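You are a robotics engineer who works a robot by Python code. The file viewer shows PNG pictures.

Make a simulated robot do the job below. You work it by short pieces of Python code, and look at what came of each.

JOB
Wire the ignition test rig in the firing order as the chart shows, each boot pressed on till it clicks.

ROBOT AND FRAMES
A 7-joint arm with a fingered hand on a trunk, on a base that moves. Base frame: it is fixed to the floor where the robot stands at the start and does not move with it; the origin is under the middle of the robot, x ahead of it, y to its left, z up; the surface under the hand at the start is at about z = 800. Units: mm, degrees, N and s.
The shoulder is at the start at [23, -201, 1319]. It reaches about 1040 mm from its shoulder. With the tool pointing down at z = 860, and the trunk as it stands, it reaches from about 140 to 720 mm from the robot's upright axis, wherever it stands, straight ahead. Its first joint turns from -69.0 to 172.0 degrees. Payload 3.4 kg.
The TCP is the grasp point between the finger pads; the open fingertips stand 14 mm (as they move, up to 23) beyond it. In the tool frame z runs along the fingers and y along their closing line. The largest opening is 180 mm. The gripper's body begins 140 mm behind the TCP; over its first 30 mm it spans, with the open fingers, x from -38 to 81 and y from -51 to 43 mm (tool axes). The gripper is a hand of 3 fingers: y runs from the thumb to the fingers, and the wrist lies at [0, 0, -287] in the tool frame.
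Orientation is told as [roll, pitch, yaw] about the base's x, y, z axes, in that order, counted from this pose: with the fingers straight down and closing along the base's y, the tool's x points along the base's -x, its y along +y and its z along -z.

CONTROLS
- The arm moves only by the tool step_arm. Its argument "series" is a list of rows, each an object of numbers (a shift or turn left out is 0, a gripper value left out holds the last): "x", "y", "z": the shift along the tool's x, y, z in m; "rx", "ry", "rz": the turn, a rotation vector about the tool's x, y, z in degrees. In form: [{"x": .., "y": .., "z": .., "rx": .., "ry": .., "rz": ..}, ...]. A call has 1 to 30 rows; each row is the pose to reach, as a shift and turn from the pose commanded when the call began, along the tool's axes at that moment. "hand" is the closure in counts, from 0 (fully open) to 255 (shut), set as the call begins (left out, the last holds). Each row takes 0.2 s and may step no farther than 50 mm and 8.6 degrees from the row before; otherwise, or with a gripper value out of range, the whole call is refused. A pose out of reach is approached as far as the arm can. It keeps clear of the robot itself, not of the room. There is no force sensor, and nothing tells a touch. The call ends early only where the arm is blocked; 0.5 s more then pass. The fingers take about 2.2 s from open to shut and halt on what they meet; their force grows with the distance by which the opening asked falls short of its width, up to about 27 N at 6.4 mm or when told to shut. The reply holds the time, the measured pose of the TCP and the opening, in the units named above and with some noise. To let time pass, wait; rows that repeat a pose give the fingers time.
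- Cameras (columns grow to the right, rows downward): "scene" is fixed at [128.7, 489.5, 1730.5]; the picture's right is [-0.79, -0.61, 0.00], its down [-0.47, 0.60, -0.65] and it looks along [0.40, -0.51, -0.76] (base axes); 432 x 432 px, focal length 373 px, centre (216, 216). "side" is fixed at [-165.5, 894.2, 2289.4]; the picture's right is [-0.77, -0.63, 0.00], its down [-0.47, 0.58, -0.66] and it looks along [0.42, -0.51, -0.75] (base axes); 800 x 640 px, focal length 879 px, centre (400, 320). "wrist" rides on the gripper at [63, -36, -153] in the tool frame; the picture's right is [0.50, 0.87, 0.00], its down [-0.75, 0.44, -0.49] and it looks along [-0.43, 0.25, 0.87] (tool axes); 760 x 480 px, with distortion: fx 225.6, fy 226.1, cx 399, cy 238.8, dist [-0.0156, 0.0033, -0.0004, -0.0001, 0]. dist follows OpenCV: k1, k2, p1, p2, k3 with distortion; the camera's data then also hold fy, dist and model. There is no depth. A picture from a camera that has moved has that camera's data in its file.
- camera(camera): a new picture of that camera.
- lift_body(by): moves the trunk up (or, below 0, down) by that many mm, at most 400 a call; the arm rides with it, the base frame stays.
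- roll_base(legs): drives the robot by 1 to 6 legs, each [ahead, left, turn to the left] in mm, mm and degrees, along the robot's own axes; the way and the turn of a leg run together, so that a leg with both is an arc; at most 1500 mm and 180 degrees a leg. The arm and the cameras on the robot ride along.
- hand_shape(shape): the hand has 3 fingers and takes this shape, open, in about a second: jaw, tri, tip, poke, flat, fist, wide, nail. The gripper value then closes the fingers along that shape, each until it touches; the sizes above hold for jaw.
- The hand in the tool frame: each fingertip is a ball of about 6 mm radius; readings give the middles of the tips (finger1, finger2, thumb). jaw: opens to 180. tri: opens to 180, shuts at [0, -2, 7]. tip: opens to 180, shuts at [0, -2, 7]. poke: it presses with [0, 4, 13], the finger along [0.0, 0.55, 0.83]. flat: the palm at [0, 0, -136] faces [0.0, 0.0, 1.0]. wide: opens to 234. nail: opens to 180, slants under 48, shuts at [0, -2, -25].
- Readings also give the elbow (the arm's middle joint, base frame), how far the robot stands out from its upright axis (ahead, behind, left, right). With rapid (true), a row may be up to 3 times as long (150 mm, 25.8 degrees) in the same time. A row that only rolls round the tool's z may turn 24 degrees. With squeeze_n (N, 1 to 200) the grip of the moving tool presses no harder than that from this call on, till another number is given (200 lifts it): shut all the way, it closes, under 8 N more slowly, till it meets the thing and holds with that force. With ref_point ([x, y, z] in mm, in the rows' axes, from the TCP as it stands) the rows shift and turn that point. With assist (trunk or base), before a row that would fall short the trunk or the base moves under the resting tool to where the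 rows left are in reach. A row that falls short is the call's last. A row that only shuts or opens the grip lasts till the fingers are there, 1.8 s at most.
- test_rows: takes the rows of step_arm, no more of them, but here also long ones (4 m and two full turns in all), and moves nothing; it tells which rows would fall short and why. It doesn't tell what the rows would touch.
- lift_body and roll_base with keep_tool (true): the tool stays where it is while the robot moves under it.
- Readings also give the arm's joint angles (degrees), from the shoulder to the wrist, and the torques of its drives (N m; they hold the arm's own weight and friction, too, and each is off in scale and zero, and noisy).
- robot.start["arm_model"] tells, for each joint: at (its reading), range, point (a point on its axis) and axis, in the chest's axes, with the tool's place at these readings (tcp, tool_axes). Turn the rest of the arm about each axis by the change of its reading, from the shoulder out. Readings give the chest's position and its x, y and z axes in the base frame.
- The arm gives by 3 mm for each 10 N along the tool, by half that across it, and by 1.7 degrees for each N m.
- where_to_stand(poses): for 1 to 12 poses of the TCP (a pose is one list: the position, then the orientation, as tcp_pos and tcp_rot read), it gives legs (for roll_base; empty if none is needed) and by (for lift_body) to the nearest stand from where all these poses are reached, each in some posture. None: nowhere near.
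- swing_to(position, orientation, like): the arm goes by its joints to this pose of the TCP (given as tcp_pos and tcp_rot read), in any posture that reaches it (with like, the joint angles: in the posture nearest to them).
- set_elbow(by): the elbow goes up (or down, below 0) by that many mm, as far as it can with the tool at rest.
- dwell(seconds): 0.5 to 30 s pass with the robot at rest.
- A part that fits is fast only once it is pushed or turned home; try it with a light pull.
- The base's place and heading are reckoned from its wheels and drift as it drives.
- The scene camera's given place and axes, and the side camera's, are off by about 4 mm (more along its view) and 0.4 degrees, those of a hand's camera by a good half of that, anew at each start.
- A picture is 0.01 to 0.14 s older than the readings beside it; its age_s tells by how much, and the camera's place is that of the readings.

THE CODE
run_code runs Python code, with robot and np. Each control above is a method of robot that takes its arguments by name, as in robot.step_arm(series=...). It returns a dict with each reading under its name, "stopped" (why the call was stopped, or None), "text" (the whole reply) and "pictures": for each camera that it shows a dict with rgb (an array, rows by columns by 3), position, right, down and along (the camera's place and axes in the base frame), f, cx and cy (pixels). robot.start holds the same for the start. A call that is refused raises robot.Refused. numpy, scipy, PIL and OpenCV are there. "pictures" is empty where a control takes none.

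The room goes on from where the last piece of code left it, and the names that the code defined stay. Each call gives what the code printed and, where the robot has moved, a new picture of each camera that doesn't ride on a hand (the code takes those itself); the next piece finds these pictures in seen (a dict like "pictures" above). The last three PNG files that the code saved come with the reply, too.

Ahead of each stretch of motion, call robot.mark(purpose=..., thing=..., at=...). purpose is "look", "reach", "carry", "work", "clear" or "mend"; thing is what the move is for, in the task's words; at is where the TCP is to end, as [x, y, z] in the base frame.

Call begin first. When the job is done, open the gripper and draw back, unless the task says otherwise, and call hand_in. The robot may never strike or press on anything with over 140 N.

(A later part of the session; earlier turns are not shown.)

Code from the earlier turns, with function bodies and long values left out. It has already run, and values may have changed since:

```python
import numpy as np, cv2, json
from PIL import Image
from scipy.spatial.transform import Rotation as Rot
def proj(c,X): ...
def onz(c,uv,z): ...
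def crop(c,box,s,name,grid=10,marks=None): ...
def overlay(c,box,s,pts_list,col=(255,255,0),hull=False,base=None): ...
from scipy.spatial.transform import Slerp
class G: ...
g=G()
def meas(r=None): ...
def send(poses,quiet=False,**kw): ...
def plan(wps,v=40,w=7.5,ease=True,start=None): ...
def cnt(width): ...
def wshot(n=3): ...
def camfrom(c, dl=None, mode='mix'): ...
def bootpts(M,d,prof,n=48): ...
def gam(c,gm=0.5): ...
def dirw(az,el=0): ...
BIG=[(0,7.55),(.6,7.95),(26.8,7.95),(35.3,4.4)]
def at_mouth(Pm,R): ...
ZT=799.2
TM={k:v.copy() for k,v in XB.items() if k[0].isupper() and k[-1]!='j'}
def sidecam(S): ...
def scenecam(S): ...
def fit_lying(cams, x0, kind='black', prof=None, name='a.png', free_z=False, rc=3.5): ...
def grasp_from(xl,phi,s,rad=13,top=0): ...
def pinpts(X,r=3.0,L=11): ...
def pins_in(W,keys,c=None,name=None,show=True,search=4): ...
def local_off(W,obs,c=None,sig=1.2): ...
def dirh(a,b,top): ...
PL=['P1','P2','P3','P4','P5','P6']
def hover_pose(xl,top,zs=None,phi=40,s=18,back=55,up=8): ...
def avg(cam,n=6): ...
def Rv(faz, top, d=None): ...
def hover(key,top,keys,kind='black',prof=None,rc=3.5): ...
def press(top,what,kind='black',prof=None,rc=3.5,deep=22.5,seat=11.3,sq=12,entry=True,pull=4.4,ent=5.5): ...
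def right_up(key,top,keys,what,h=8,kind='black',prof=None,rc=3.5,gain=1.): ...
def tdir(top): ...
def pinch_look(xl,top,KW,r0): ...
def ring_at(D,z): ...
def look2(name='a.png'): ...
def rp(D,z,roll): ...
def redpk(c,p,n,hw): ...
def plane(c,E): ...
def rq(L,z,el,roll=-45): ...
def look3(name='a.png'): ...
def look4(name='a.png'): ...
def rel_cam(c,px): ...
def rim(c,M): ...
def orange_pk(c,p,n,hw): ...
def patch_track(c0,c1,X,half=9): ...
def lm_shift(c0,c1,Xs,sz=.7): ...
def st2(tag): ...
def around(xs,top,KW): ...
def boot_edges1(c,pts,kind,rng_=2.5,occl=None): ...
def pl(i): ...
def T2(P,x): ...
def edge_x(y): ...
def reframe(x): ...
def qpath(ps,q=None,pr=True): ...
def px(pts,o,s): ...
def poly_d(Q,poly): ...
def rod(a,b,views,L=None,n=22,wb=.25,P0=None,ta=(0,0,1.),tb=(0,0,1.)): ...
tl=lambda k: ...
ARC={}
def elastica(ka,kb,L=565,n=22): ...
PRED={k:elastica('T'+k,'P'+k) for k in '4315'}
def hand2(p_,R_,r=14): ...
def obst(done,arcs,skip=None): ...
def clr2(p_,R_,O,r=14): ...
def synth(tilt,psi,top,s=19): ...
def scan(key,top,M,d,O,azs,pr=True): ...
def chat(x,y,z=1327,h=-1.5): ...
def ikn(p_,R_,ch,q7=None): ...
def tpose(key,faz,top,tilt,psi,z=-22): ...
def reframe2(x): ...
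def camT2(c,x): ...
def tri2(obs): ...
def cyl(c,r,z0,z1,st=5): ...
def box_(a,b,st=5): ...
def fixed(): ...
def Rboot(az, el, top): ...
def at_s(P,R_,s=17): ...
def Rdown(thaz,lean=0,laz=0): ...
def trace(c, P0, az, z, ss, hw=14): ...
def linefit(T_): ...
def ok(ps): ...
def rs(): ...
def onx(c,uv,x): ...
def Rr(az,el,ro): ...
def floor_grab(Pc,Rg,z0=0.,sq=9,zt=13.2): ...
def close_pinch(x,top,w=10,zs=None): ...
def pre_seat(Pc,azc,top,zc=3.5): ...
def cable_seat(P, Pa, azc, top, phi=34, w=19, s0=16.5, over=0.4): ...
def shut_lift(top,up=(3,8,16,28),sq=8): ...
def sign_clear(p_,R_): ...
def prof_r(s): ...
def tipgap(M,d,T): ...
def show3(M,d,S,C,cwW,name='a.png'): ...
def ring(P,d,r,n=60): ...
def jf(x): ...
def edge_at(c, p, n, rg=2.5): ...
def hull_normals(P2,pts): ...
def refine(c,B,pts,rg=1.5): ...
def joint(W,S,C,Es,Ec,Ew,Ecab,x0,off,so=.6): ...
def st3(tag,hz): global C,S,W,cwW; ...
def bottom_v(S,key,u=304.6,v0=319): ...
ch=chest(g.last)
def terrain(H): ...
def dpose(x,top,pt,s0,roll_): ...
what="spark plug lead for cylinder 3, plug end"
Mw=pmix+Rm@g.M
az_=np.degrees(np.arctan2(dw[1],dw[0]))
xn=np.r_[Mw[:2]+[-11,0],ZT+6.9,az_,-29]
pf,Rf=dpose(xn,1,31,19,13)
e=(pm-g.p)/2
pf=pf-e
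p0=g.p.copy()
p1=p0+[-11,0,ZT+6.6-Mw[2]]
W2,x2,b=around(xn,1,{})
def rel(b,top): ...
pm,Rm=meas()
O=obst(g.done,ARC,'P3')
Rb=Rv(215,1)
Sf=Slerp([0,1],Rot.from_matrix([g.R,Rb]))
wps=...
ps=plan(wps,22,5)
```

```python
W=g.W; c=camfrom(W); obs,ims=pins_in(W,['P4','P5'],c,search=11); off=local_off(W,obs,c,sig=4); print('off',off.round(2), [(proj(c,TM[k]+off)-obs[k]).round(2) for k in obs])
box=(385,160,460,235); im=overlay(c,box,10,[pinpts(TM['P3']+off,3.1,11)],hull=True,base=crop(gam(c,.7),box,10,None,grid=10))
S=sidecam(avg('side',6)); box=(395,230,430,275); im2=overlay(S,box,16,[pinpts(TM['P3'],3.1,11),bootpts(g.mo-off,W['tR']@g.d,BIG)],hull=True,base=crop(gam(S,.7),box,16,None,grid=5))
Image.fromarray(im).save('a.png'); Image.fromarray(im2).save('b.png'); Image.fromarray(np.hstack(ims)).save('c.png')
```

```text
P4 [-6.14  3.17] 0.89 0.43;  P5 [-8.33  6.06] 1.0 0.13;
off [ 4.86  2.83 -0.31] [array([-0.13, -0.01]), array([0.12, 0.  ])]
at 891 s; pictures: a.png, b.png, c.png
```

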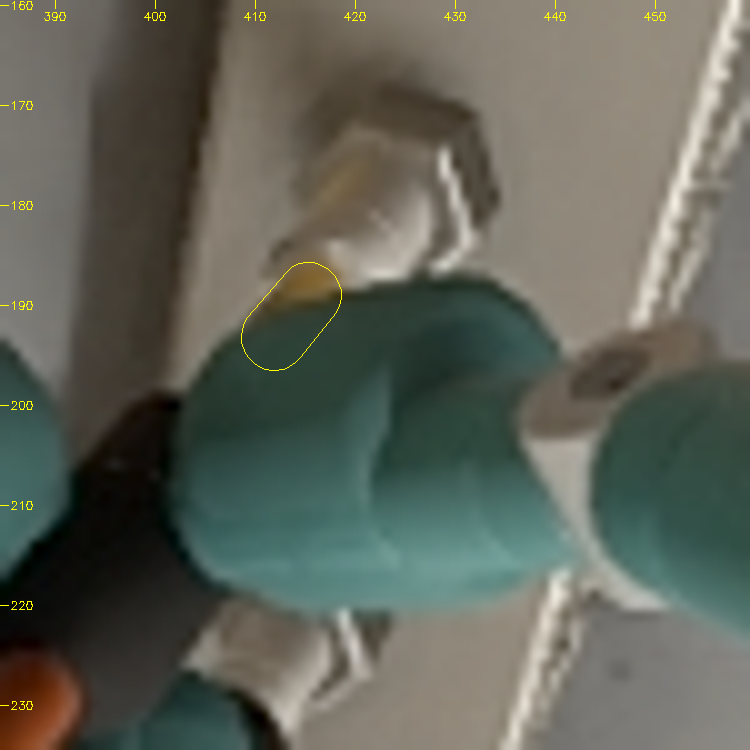

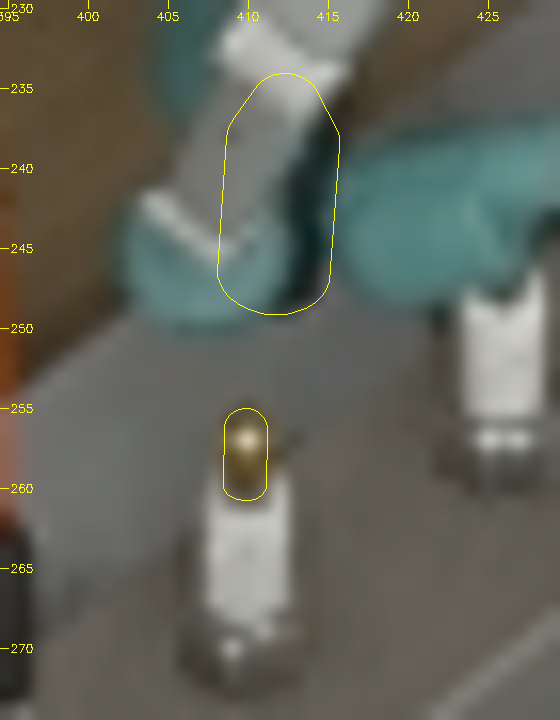

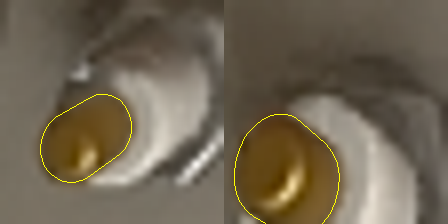

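```python
POFF=np.array([4.2,2.5,0.])
for k in PL: TM[k]=TM[k]+POFF
g.off=off-POFF; g.tgt=TM['P3']+g.off
t=right_up('P3',1,PL,what,8); print(t,g.rms)
if t<6.5 and np.linalg.norm((g.mo-g.tgt)[:2])<3.5 and g.rms<.3: print(press(1,what))
```

```text
spin 0 clear (9.8, 'f2', 'P2')
mouth [ 3.56  5.27 24.7 ] pitch,yaw [19.9  5.1] n 22 6 rms 0.14 s [15.1 19.7 22.6] dist [11.4 11.3 11.5] under [16. 36.]
  P4 [-0.24 -0.07] 0.87 0.32;  P5 [-0.12 -0.14] 1.0 0.26;
tgt off [ 0.09 -0.05  0.11] mouth-target [ 1.71 -0.5   7.22] axis [ 0.001 -0.001 -1.   ]
gaps [129. 127. 103.]
0.09335013956657677 0.14096539708906647
in err [-1.6 -2.5  3.7] F [-1.3 -0.4  5.6] mouth [-1.4 -1.2 -1.2] M [ 3.8  5.  24.3] [21.  4.] w 12.9 rms 0.19 25
home err [-1.6 -2.9  8.8] F [-4.6 -1.3 13.7] mouth [-1.2 -1.4 -9.8] M [ 2.7  4.1 21.3] [20.  6.] w 14.0 rms 0.17 22
pull err [-1.3 -2.8 -2.4] F [ 0.8 -0.2 -5.2] mouth [ -1.5  -1.1 -10.4] M [ 3.5  5.3 24.1] [20.  5.] w 12.8 rms 0.15 22
True
at 896 s; pictures: scene, side, b.png, a.png
```

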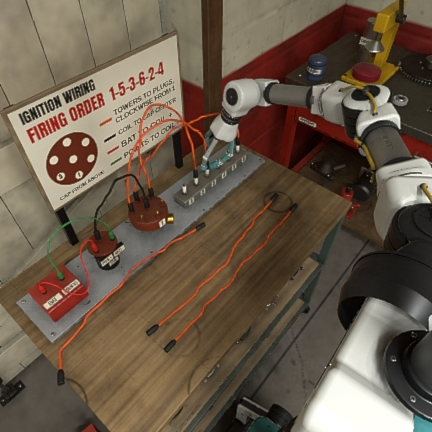

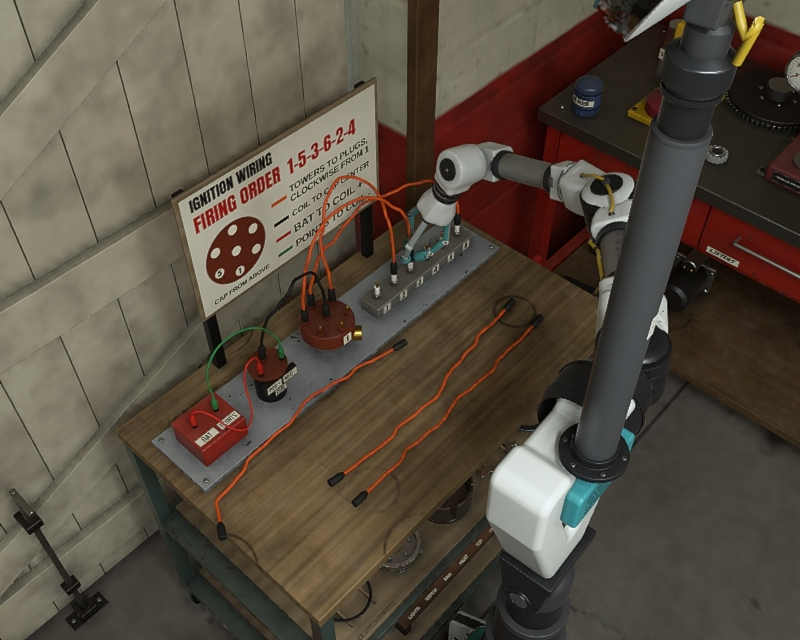

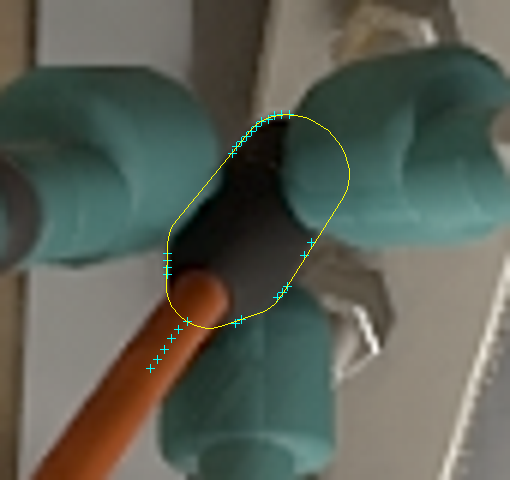

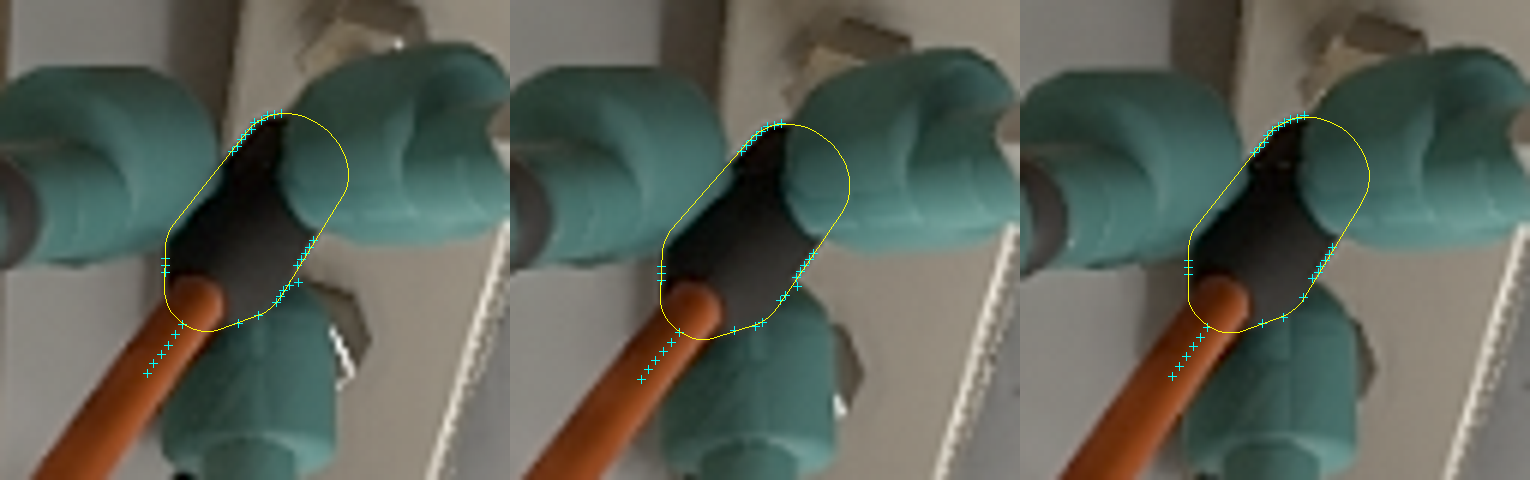

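```python
g.done=list(g.done)+['P3'] if not isinstance(g.done,set) else g.done|{'P3'}
S=sidecam(avg('side',8)); C=scenecam(avg('scene',8))
xD=fit_lying([S,C],np.array([515,242,ZT+8,75,0.]),name='a.png'); xB=fit_lying([S,C],np.array([442,254,ZT+8,86,0.]),name='b.png')
crop(gam(S,.8),(170,280,560,580),3,'c.png',grid=20)
```

```text
mouth [509.4 246.5 807.1] az,el [75.9  0.1] tail [500.8 212.3 807.1] [34, 24]
mouth [443.3 254.  807.1] az,el [83.5  0.1] tail [439.3 219.  807. ] [37, 25]
at 896 s; pictures: a.png, b.png, c.png
```

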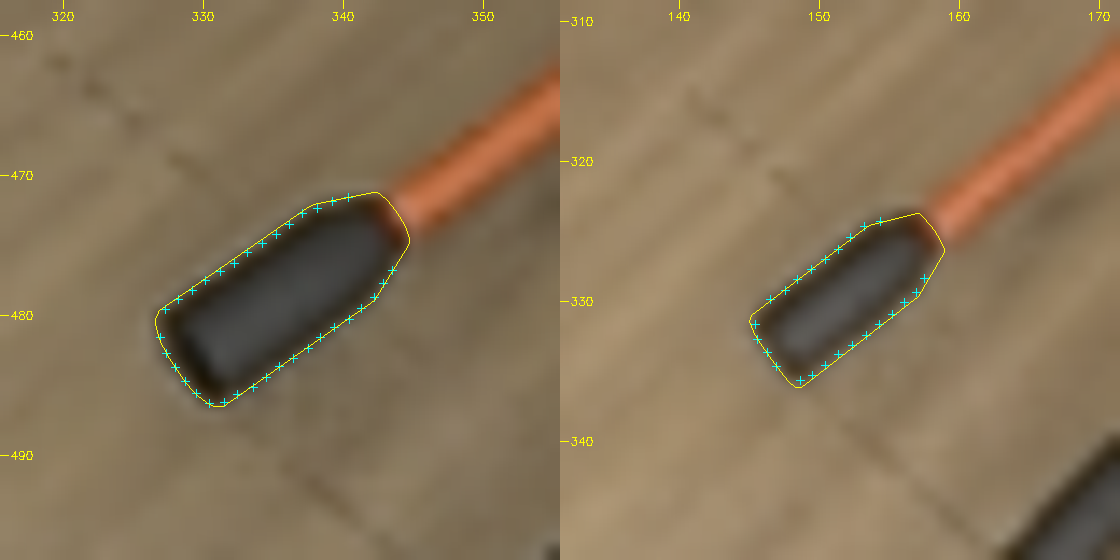

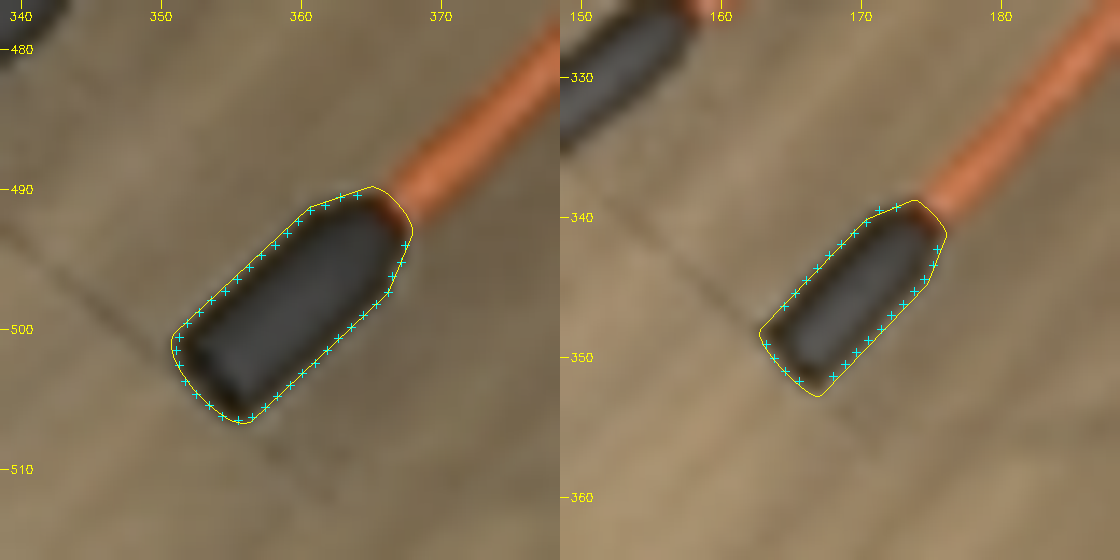

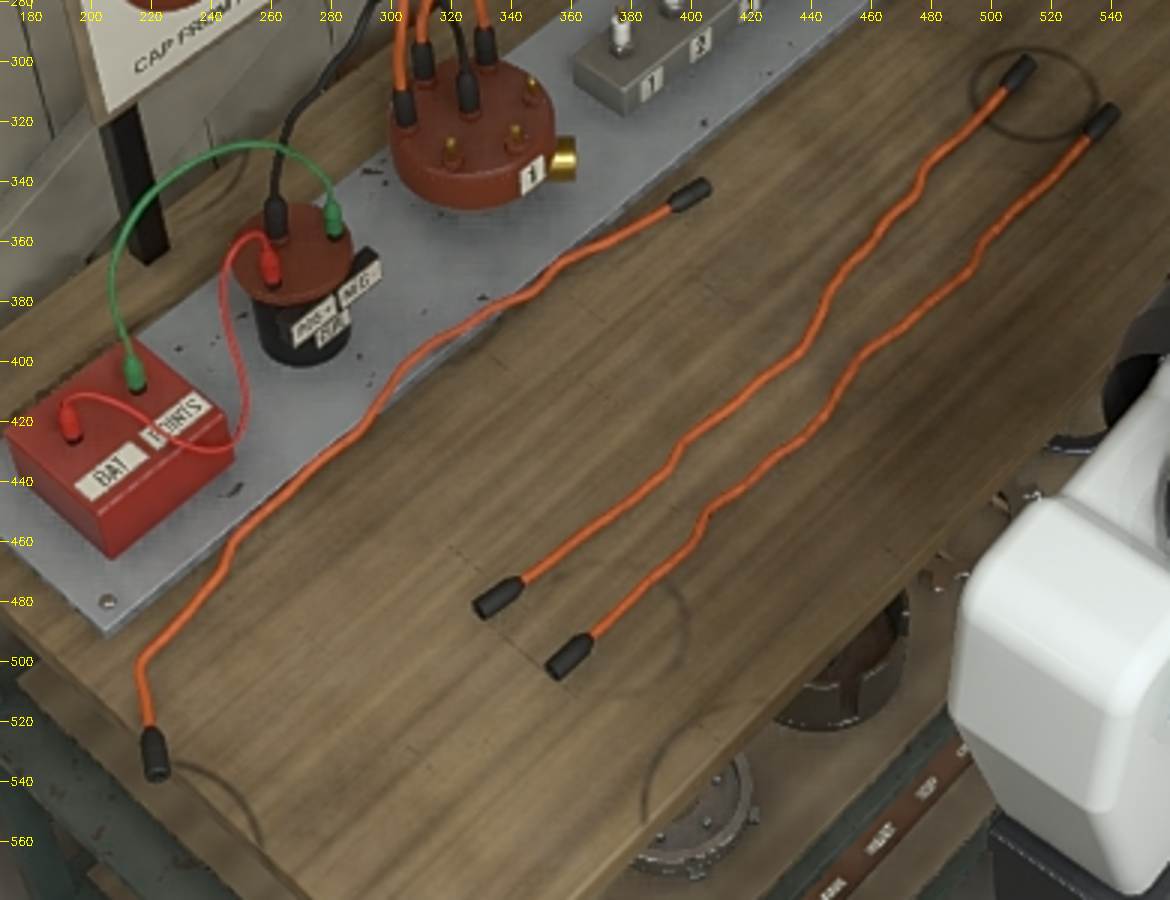

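```python
ph,Rg,pg=hover_pose(xD,0,phi=44,s=17.5); print(ph.round(),ikn(ph,Rg,ch))
R_=g.RA; p_=g.pA-[0,0,g.n0-.5]; h=dirw(212); Sf=Slerp([0,1],Rot.from_matrix([R_,Rg])); print(np.degrees(Rot.from_matrix(R_.T@Rg).as_rotvec()).round())
wps=[(p_+h*8+[0,0,18],R_),(p_+h*42+[0,0,44],Sf(.05).as_matrix()),([570,-230,965],Sf(.3).as_matrix()),([505,20,925],Sf(.8).as_matrix()),(ph,Rg)]
ps=plan(wps,40,8,start=(p_,R_)); O=obst(g.done,{**ARC,'F':PRED['3']},'P3'); print(len(ps),[clr2(*a,O,r=20)[0][:2] for a in ps]); qpath(ps); print(ok(ps))
```

```text
[495. 191. 865.] ([56, 60, -90, 105, -74, 31, -59], np.float64(0.0))
[ 10. -41. -91.]
18 [(8.8, 'aF'), (20.4, 'aF'), (28.4, 'aF'), (50.0, 'aF'), (82.4, 'aF'), (109.5, 'aF'), (135.7, 'aF'), (157.1, 'T4'), (150.3, 'T1'), (144.7, 'T1'), (149.2, 'T1'), (150.4, 'T1'), (152.9, 'T1'), (155.6, 'T1'), (161.7, 'T1'), (174.7, 'T1'), (175.5, 'aK'), (176.0, 'aK')]
[[  86   62 -106   54  -67   56    7    0]
 [  88   80 -103   76  -66   54   -9    0]
 [  85   89 -104   95  -62   47  -28    0]
 [  81   87 -107  105  -58   38  -47    0]
 [  76   78 -108  109  -57   31  -61    0]
 [  73   64 -110  108  -63   24  -63    0]] [  72   59 -110  106  -64   23  -64    0]
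True
at 896 s; pictures: scene, side
```

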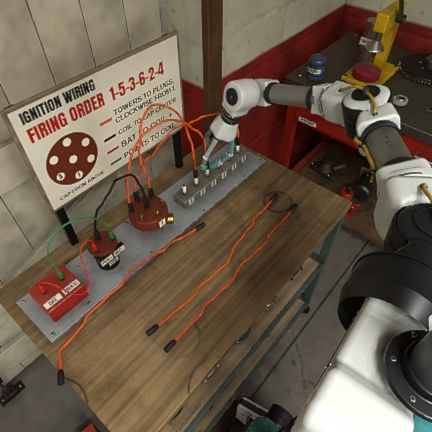

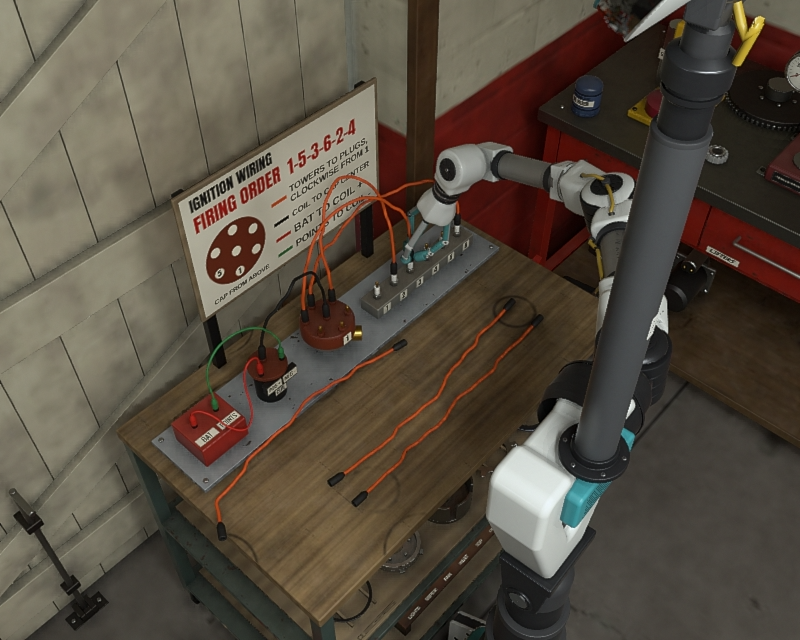

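```python
robot.mark(purpose="clear",thing=what,at=[570,-230,965])
send([(p_,R_),(p_,R_)],hand=cnt(34),squeeze_n=8,quiet=True); send(ps[:6],quiet=True)
what="spark plug lead for cylinder 4, cap end"
robot.mark(purpose="reach",thing=what,at=list(pg.round())); send(ps[6:],hand=cnt(24))
W=wshot(4); cw=camfrom(W); xl=fit_lying([cw],xD,name='a.png'); Image.fromarray(gam(W,.85)['rgb']).save('b.png')
S=sidecam(avg('side',8)); C=scenecam(avg('scene',8)); crop(gam(S,.8),(250,165,480,345),5,'c.png',grid=10)
```

```text
t 903.1 pos [495.4 188.8 865.9] err [ 0.  -1.9  1. ] rot [ 0.1 -0.2 -0.1] w 25.0 stop None
  q [72.4, 59.2, -111.2, 106.7, -63.8, 22.1, -63.5] tau [16.98, 3.68, 8.32, 3.98, 0.83, -0.43, 0.11] elbow [255.8, -268.4, 1221.9] tips [[14.8, 8.5, 6.7], [-16.1, 8.3, 6.6], [0.6, -18.9, 7.2]] chest [61.8, 251.9, 1303.1]
mouth [508.6 249.2 807.1] az,el [79.6  0.3] tail [502.2 214.4 806.9] [43]
at 903 s; pictures: scene, side, a.png, b.png, c.png
```

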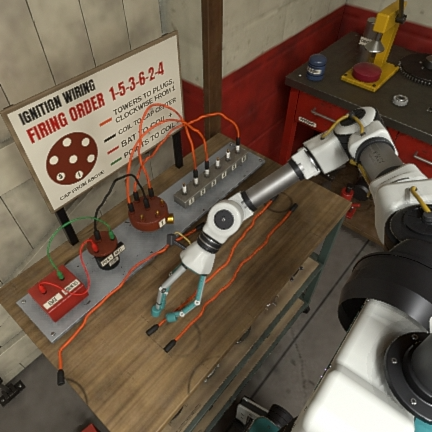

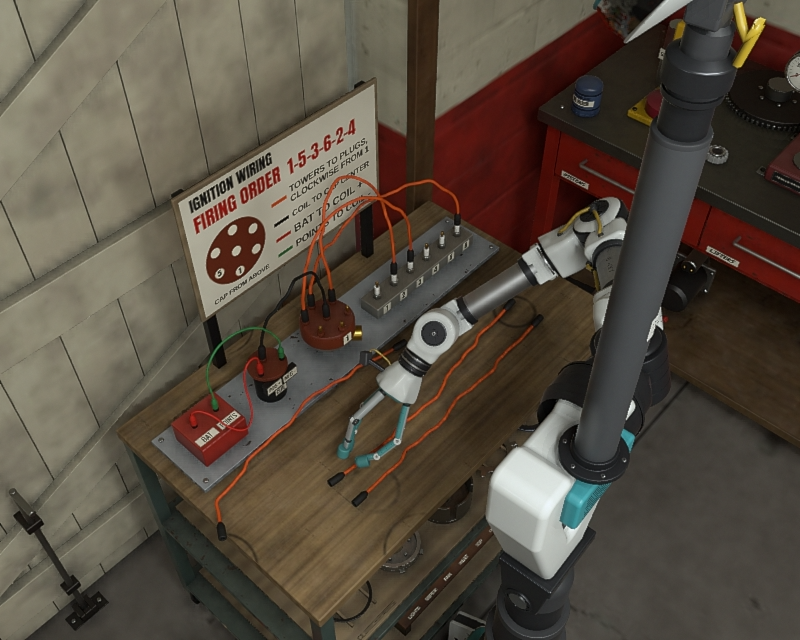

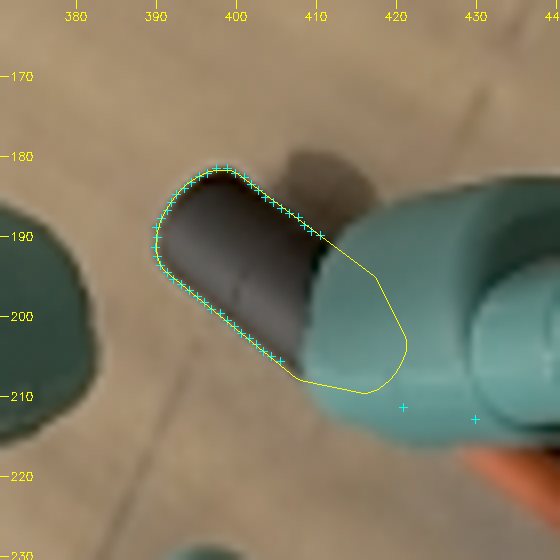

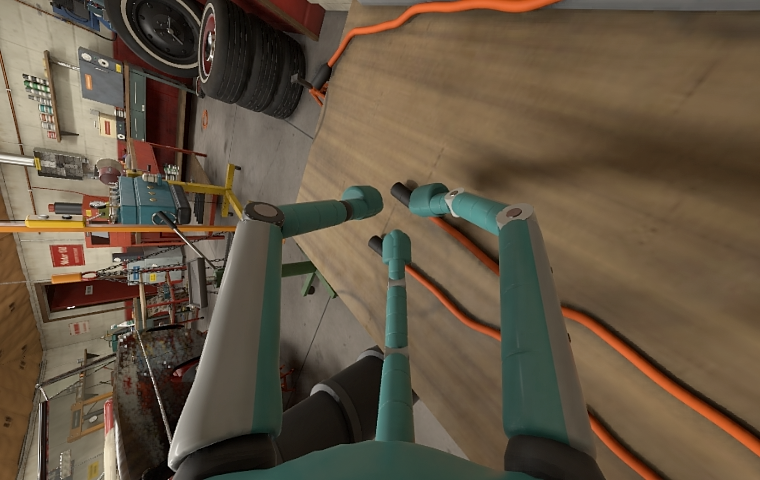

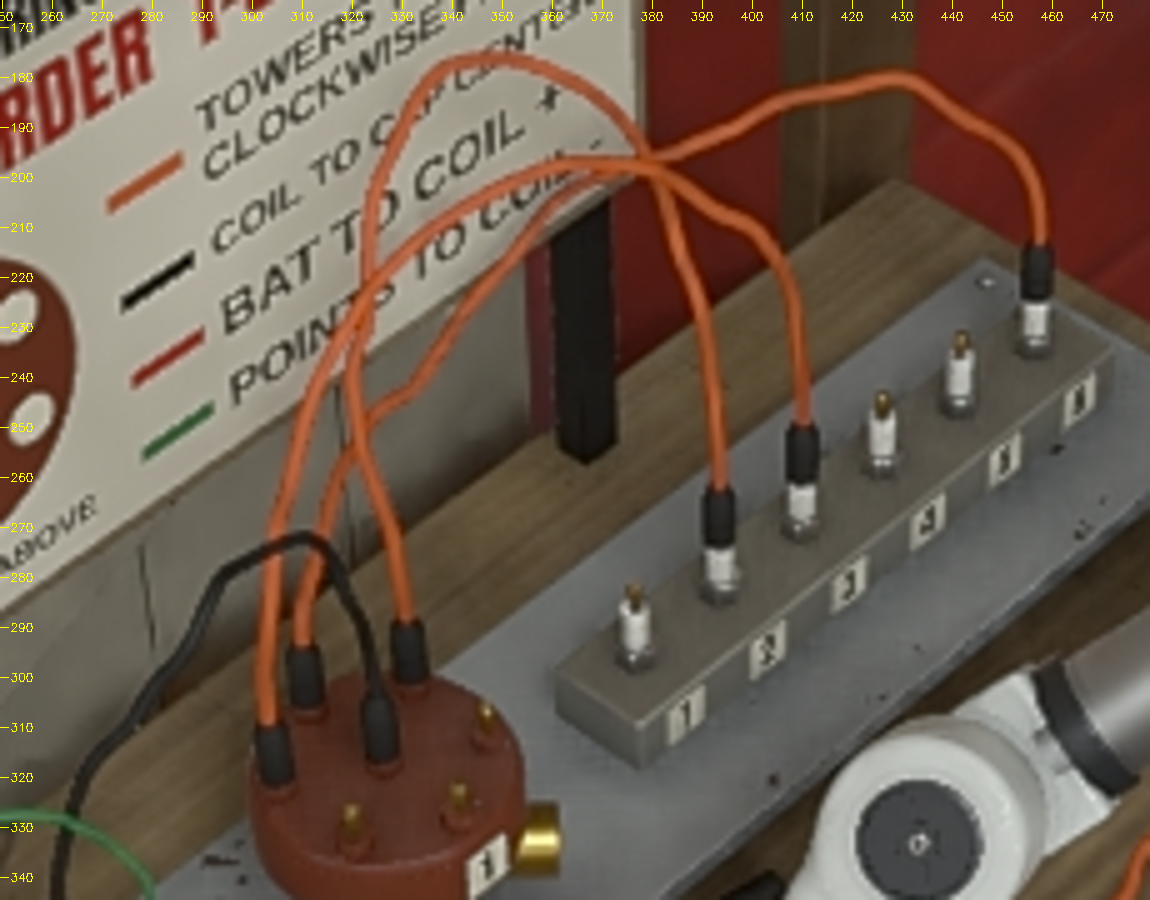

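```python
S1,C1=S,C; crop(gam(C,.8),(85,95,245,230),8,'c.png',grid=10)
T_=trace(cw,[439.3,219,0],-96.5,ZT+3.5,np.arange(6,130,6),16); print(T_.round(1)); 
xl[3]=78; xy,Rg=grasp_from(xl,44,17.5,top=0); e=(W['tp']-W['cp'])/2; pg=np.r_[xy,ZT+18.4]-e*[1,1,0]
Sf=Slerp([0,1],Rot.from_matrix([g.R,Rg])); d0=g.p-pg
ps=[(pg+d0*[a**1.5,a**1.5,a],Sf(1-a*a).as_matrix()) for a in (.78,.48,.22,.08,0)]; r0=g.last
if ok(ps): send(ps,hand=cnt(22)); x=pinch_look(xl,0,{},r0)
```

```text
[[438.5 201.  802.7   7.   18. ]
 [438.3 195.  802.7   6.5  24. ]
 [437.9 189.  802.7   6.5  30. ]
 [437.6 183.  802.7   6.8  36. ]
 [436.9 177.  802.7   6.8  42. ]
 [436.7 171.  802.7   6.8  48. ]
 [436.  165.  802.7   6.8  54. ]
 [435.2 159.1 802.7   7.   60. ]
 [433.9 153.2 802.7   7.2  66. ]
 [432.6 147.3 802.7   7.   72. ]
 [431.8 141.3 802.7   7.2  78. ]
 [430.5 135.5 802.7   6.5  84. ]
 [430.  129.5 802.7   7.2  90. ]
 [429.9 123.4 802.7   7.5  96. ]
 [430.7 117.3 802.7   8.  102. ]
 [432.7 111.1 802.7   7.8 108. ]
 [434.6 104.8 802.7   7.5 114. ]
 [434.4  98.8 802.7   5.5 120. ]]
t 904.6 pos [505.4 230.6 816.2] err [ 0.6 -1.9 -1.4] rot [-0.   0.  -0.3] w 20.7 stop None
  q [67.0, 50.6, -110.0, 99.4, -63.2, 19.9, -66.0] tau [17.47, 3.92, 7.78, 3.4, 0.69, -0.26, 0.03] elbow [291.8, -233.6, 1183.3] tips [[14.7, 7.0, 7.1], [-14.8, 8.2, 7.0], [-0.3, -17.0, 8.5]] chest [61.7, 252.0, 1303.1]
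mouth [507.4 248.3 807. ] az,el [81.6  0.7] tail [502.2 213.4 806.5] [44]
F [0.3 1.3 0.4] err [ 0.6 -1.9 -1.4] in tool [-1.3 -4.5 19.  44.7 -3.8] tips: s [17.6 16.6 -1.2] side [-14.9  14.6  -1.1] up [ 0.2 -0.6 16.3] z [ 7.   6.2 23.3]
at 905 s; pictures: scene, side, c.png, a.png, b.png
```

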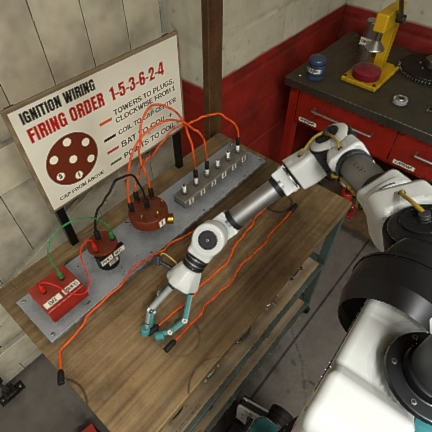

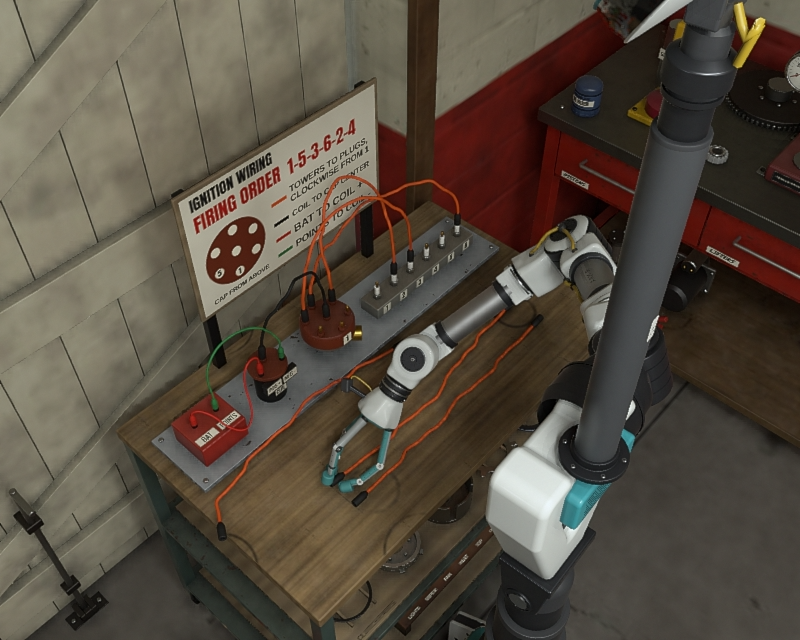

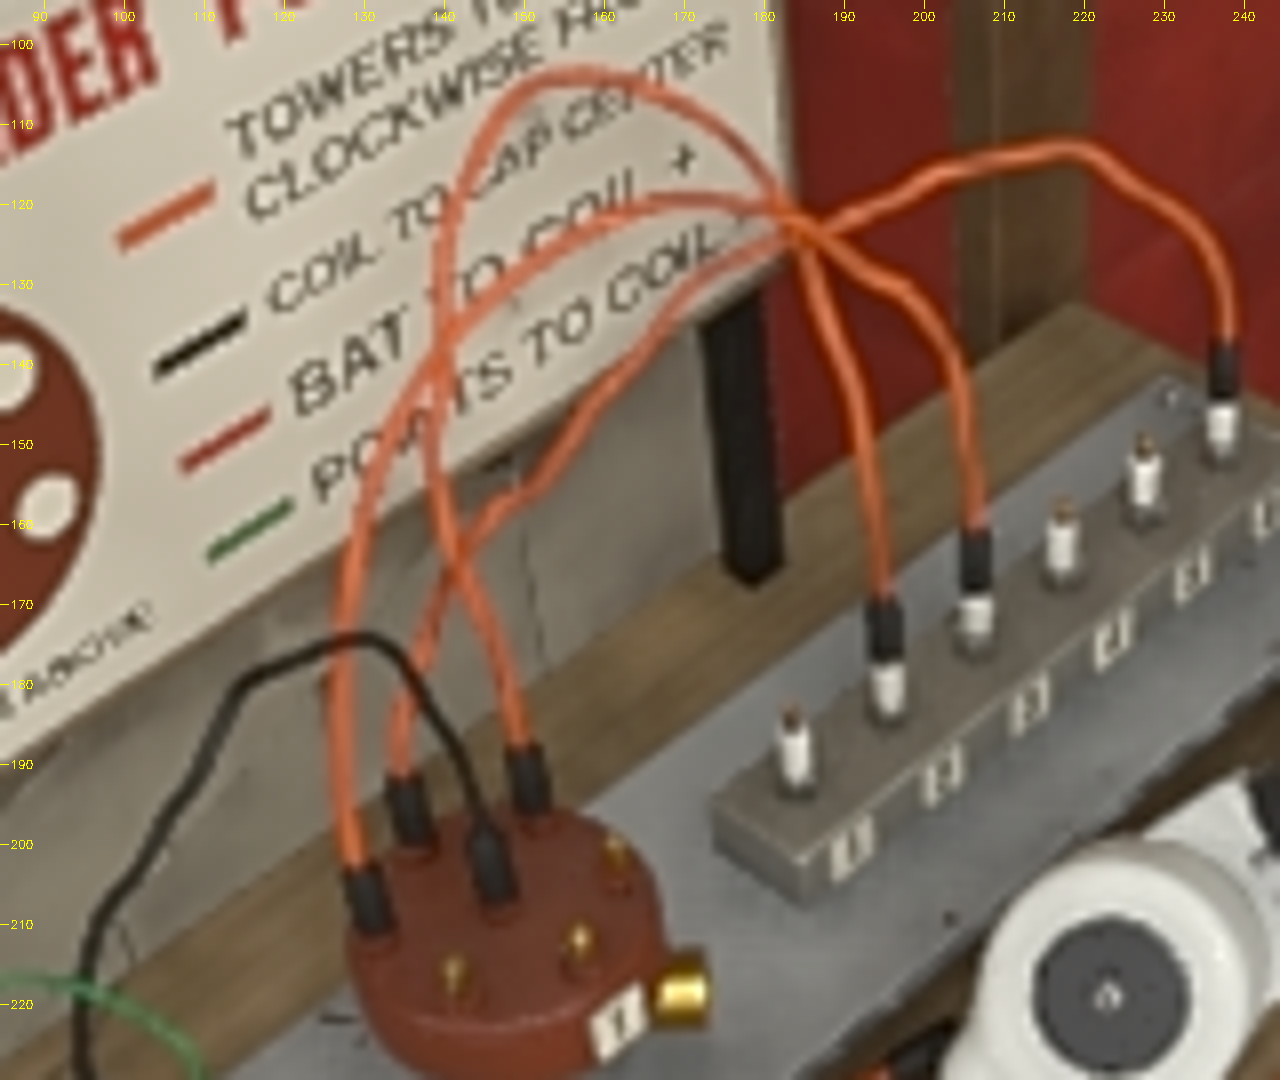

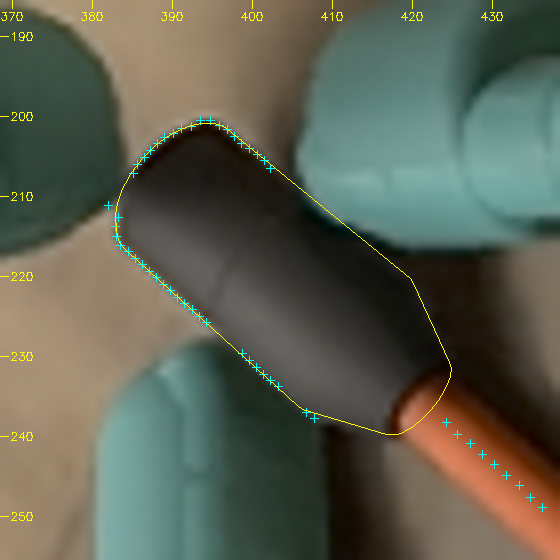

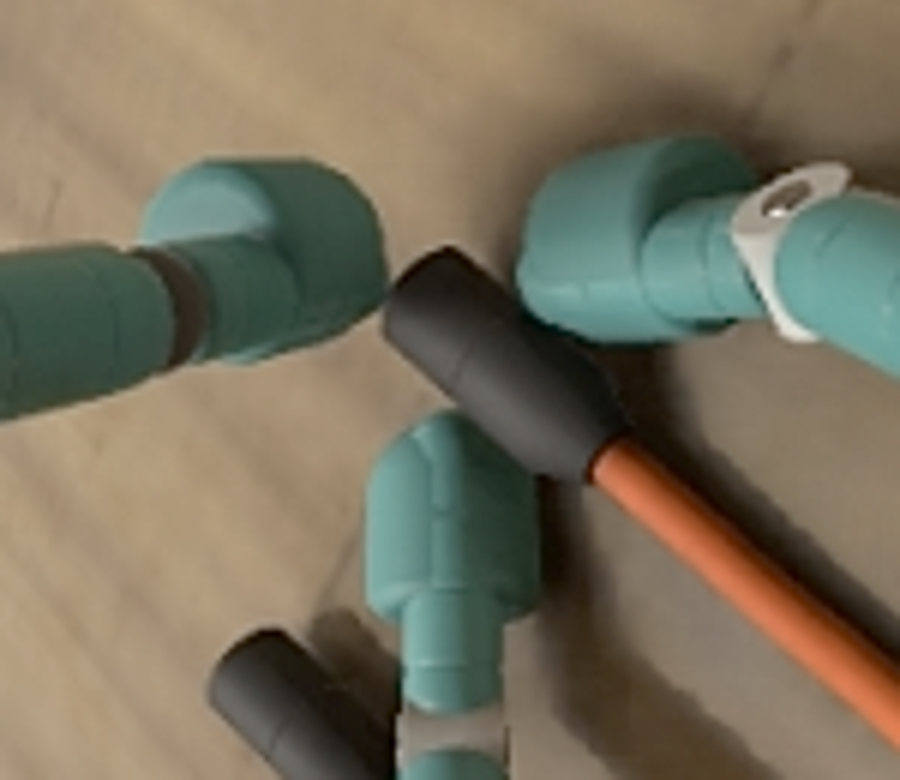

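```python
W=close_pinch(x,0); print(g.last['fingertips']); pm,Rm=meas(); print((Rm@g.d).round(3),(pm+Rm@(g.M-g.d*17)).round(1))
```

```text
err [-0.8 -1.2  1.7] F [0.6 1.  0.3] w 13.7 tips z [8.1, 8.7, 20.7]
mouth [-0.41 -5.02 17.77] pitch,yaw [46.4 -0.3] n 36 6 rms 0.17 s [15.2 15.3  2.5] dist [12.3 12.2 11.9] under [ 1. -3.]
[[12.0, 6.0, 7.4], [-12.5, 5.8, 6.8], [0.0, -11.4, 7.4]]
[0.204 0.978 0.043] [503.5 230.7 807.4]
at 906 s; pictures: scene, side, a.png
```

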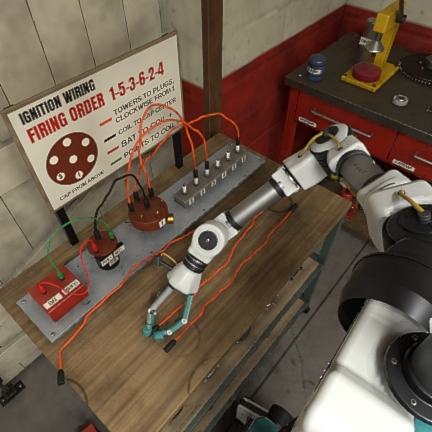

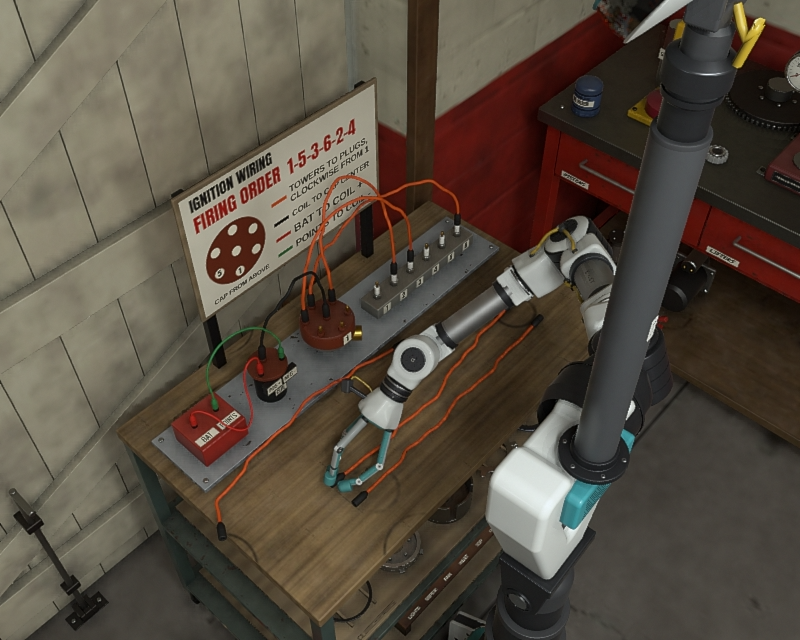

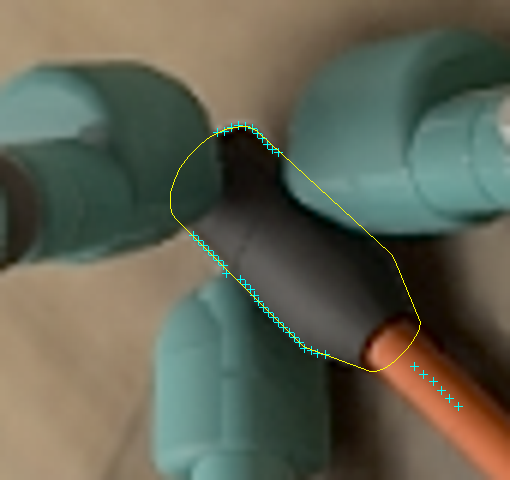

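```python
Pc=np.array([438.,192,ZT+23]); R1=Rboot(85,0,0); P0=g.p+g.R@(g.M-g.d*17); Sf=Slerp([0,1],Rot.from_matrix([g.R,R1]))
robot.mark(purpose="carry",thing=what,at=[703,-64,925])
ps=[(g.p+[0,0,1.5],g.R),(g.p+[0,0,4.5],g.R)]
ps+=[at_s(np.r_[P0[:2]+(Pc[:2]-P0[:2])*a,z],Sf(a).as_matrix()) for a,z in((.06,ZT+15),(.22,ZT+19),(.44,ZT+22),(.66,ZT+23),(.85,ZT+23),(.96,ZT+23),(1,ZT+23))]
if ok(ps): send(ps,squeeze_n=4); P,T_=pre_seat(Pc,85,0,zc=5.5)
```

```text
t 908.7 pos [435.3 190.8 831.2] err [-3.1 -2.3 -0.4] rot [-0.1  0.2 -0.3] w 12.9 stop None
  q [69.6, 59.3, -113.2, 108.2, -66.4, 24.4, -69.6] tau [16.06, 5.55, 8.16, 4.4, 1.03, -0.25, 0.05] elbow [251.0, -271.3, 1209.6] tips [[12.2, 6.8, 7.3], [-11.5, 6.5, 7.8], [0.4, -9.7, 6.3]] chest [61.6, 251.9, 1303.5]
mouth [-1.47 -2.42 19.94] pitch,yaw [36.4 -6.3] n 39 6 rms 0.22 s [17.  13.9  6.8] dist [11.9 11.6 14. ] under [ 8. -9.]
boot [437.1 190.7 821.6] dir [-0.012  0.985 -0.174] w 12.9 err [-3.1 -2.3 -0.4]
cable s,side,width [(-64, 3.7, 13.0), (-58, 4.1, 13.25), (20, -2.9, 4.25), (26, -1.8, 6.5)]
at 909 s; pictures: scene, side, a.png, b.png
```

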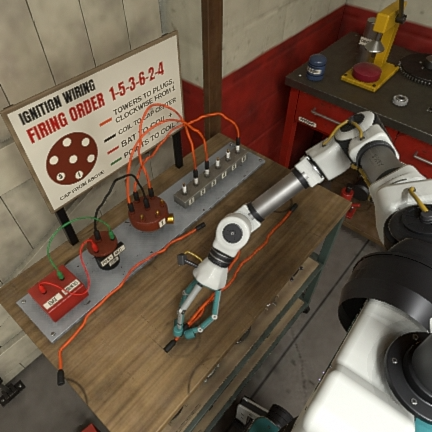

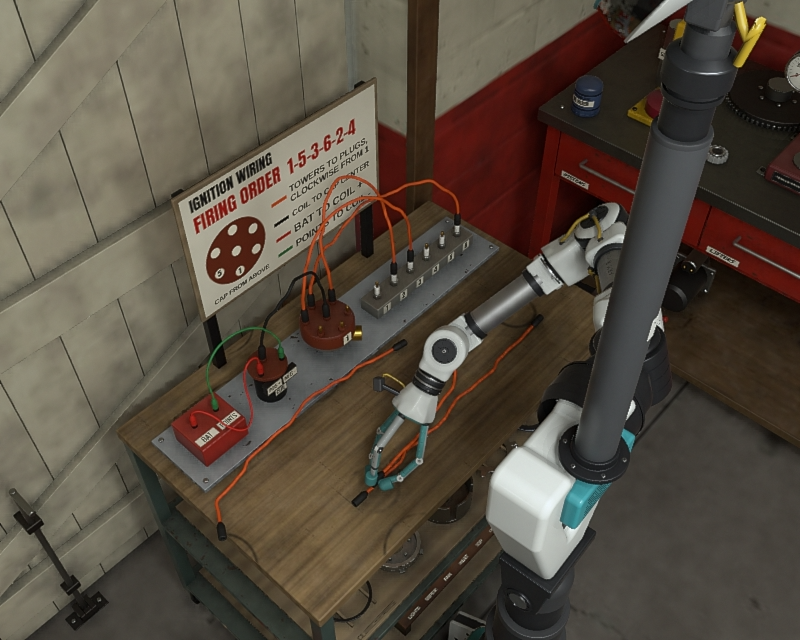

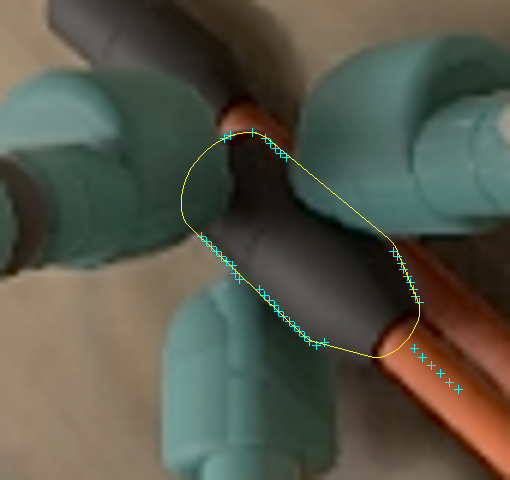

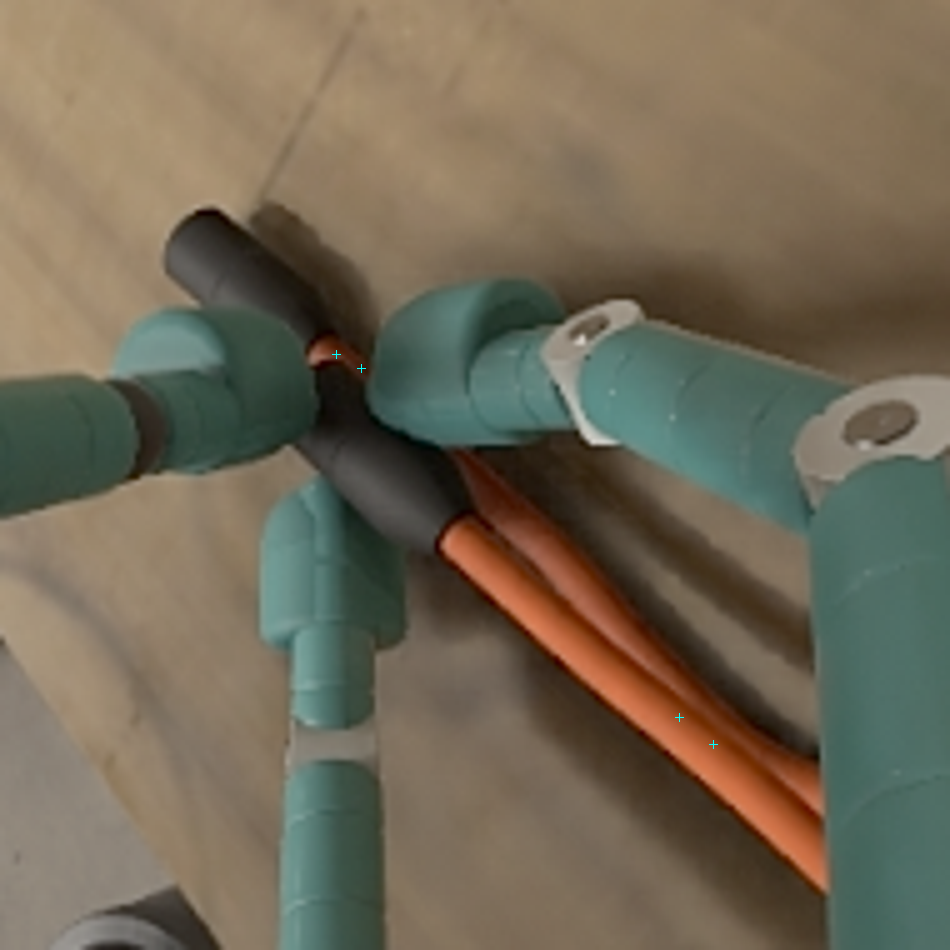

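```python
cw=camfrom(g.We); xB2=fit_lying([cw],xB+[0,2,0,0,0],name='a.png')
for uv,z in(((394,199.5),7.8),((401,203),7.2),((428,226),5.5),((438,235),5),((448,247),4.2),((460,260),3.7),((473,274),3.5),((488,284),3.5)): print(onz(cw,uv,ZT+z).round(1))
S=sidecam(avg('side',4)); crop(gam(S,.8),(340,400,480,520),7,'c.png',grid=10)
```

```text
mouth [443.2 255.3 807.6] az,el [85.2  0.1] tail [440.2 220.1 807.5] [46]
[441.1 219.2 807. ]
[442.1 211.4 806.4]
[439.6 179.4 804.7]
[438.4 168.4 804.2]
[435.3 156.6 803.4]
[432.8 143.6 802.9]
[430.3 130.3 802.7]
[431.3 118.2 802.7]
at 909 s; pictures: a.png, c.png
```

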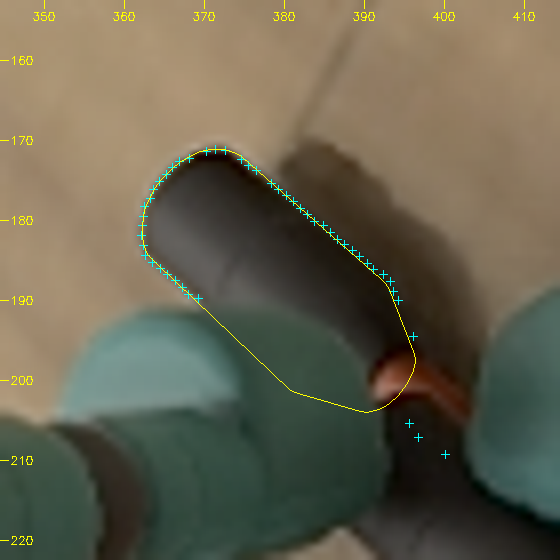

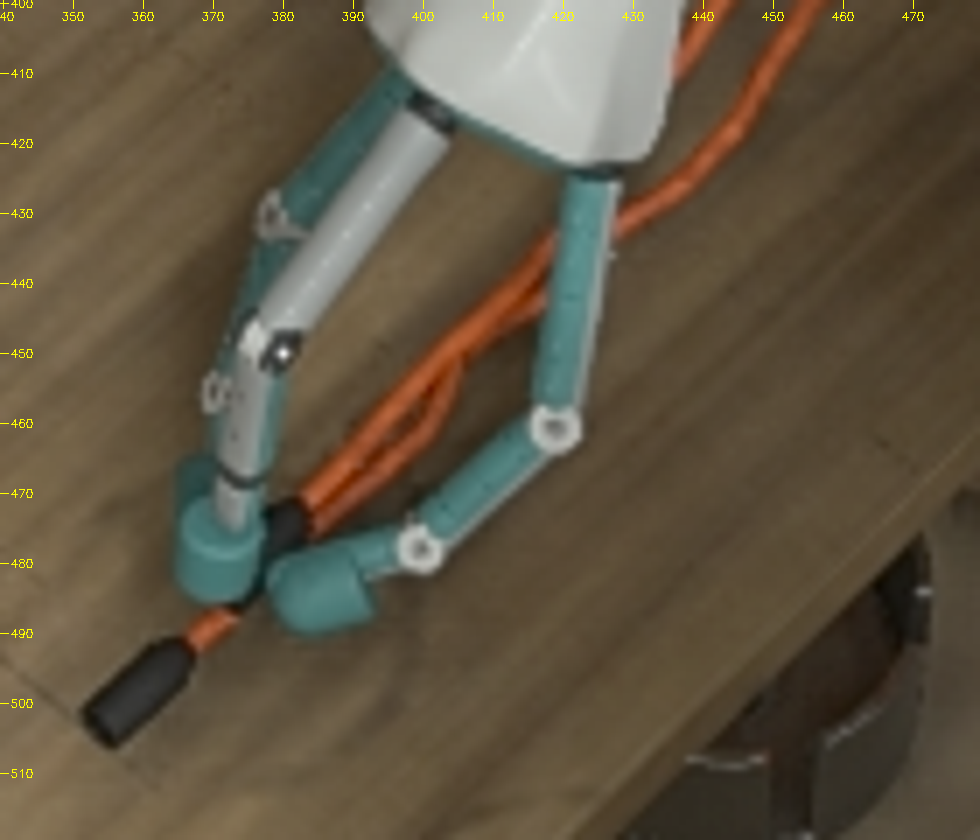

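```python
cable_seat(P,np.array([440,191,ZT+15.8]),88,0,phi=35); rel(g.bx,0)
```

```text
seat F [0.8 2.1 0.8] err [-1.9 -1.3  1.2] w 18.8 tipz [10.5  9.8 28.4]
mouth [-1.62 -6.61 19.47] pitch,yaw [39.6 -1.6] n 41 5 rms 0.19 s [19.  19.7  5.4] dist [13.9 13.9 14. ] under [15. 13.]
boot z 13.679539584728104 dir [0.01 1.   0.08] gaps [152. 111.  97.]
s [19.  19.7  5.4] up [-2.7 -4.  13.9] side [-13.6  13.3  -1.1]
at 911 s; pictures: scene, side, a.png, b.png
```

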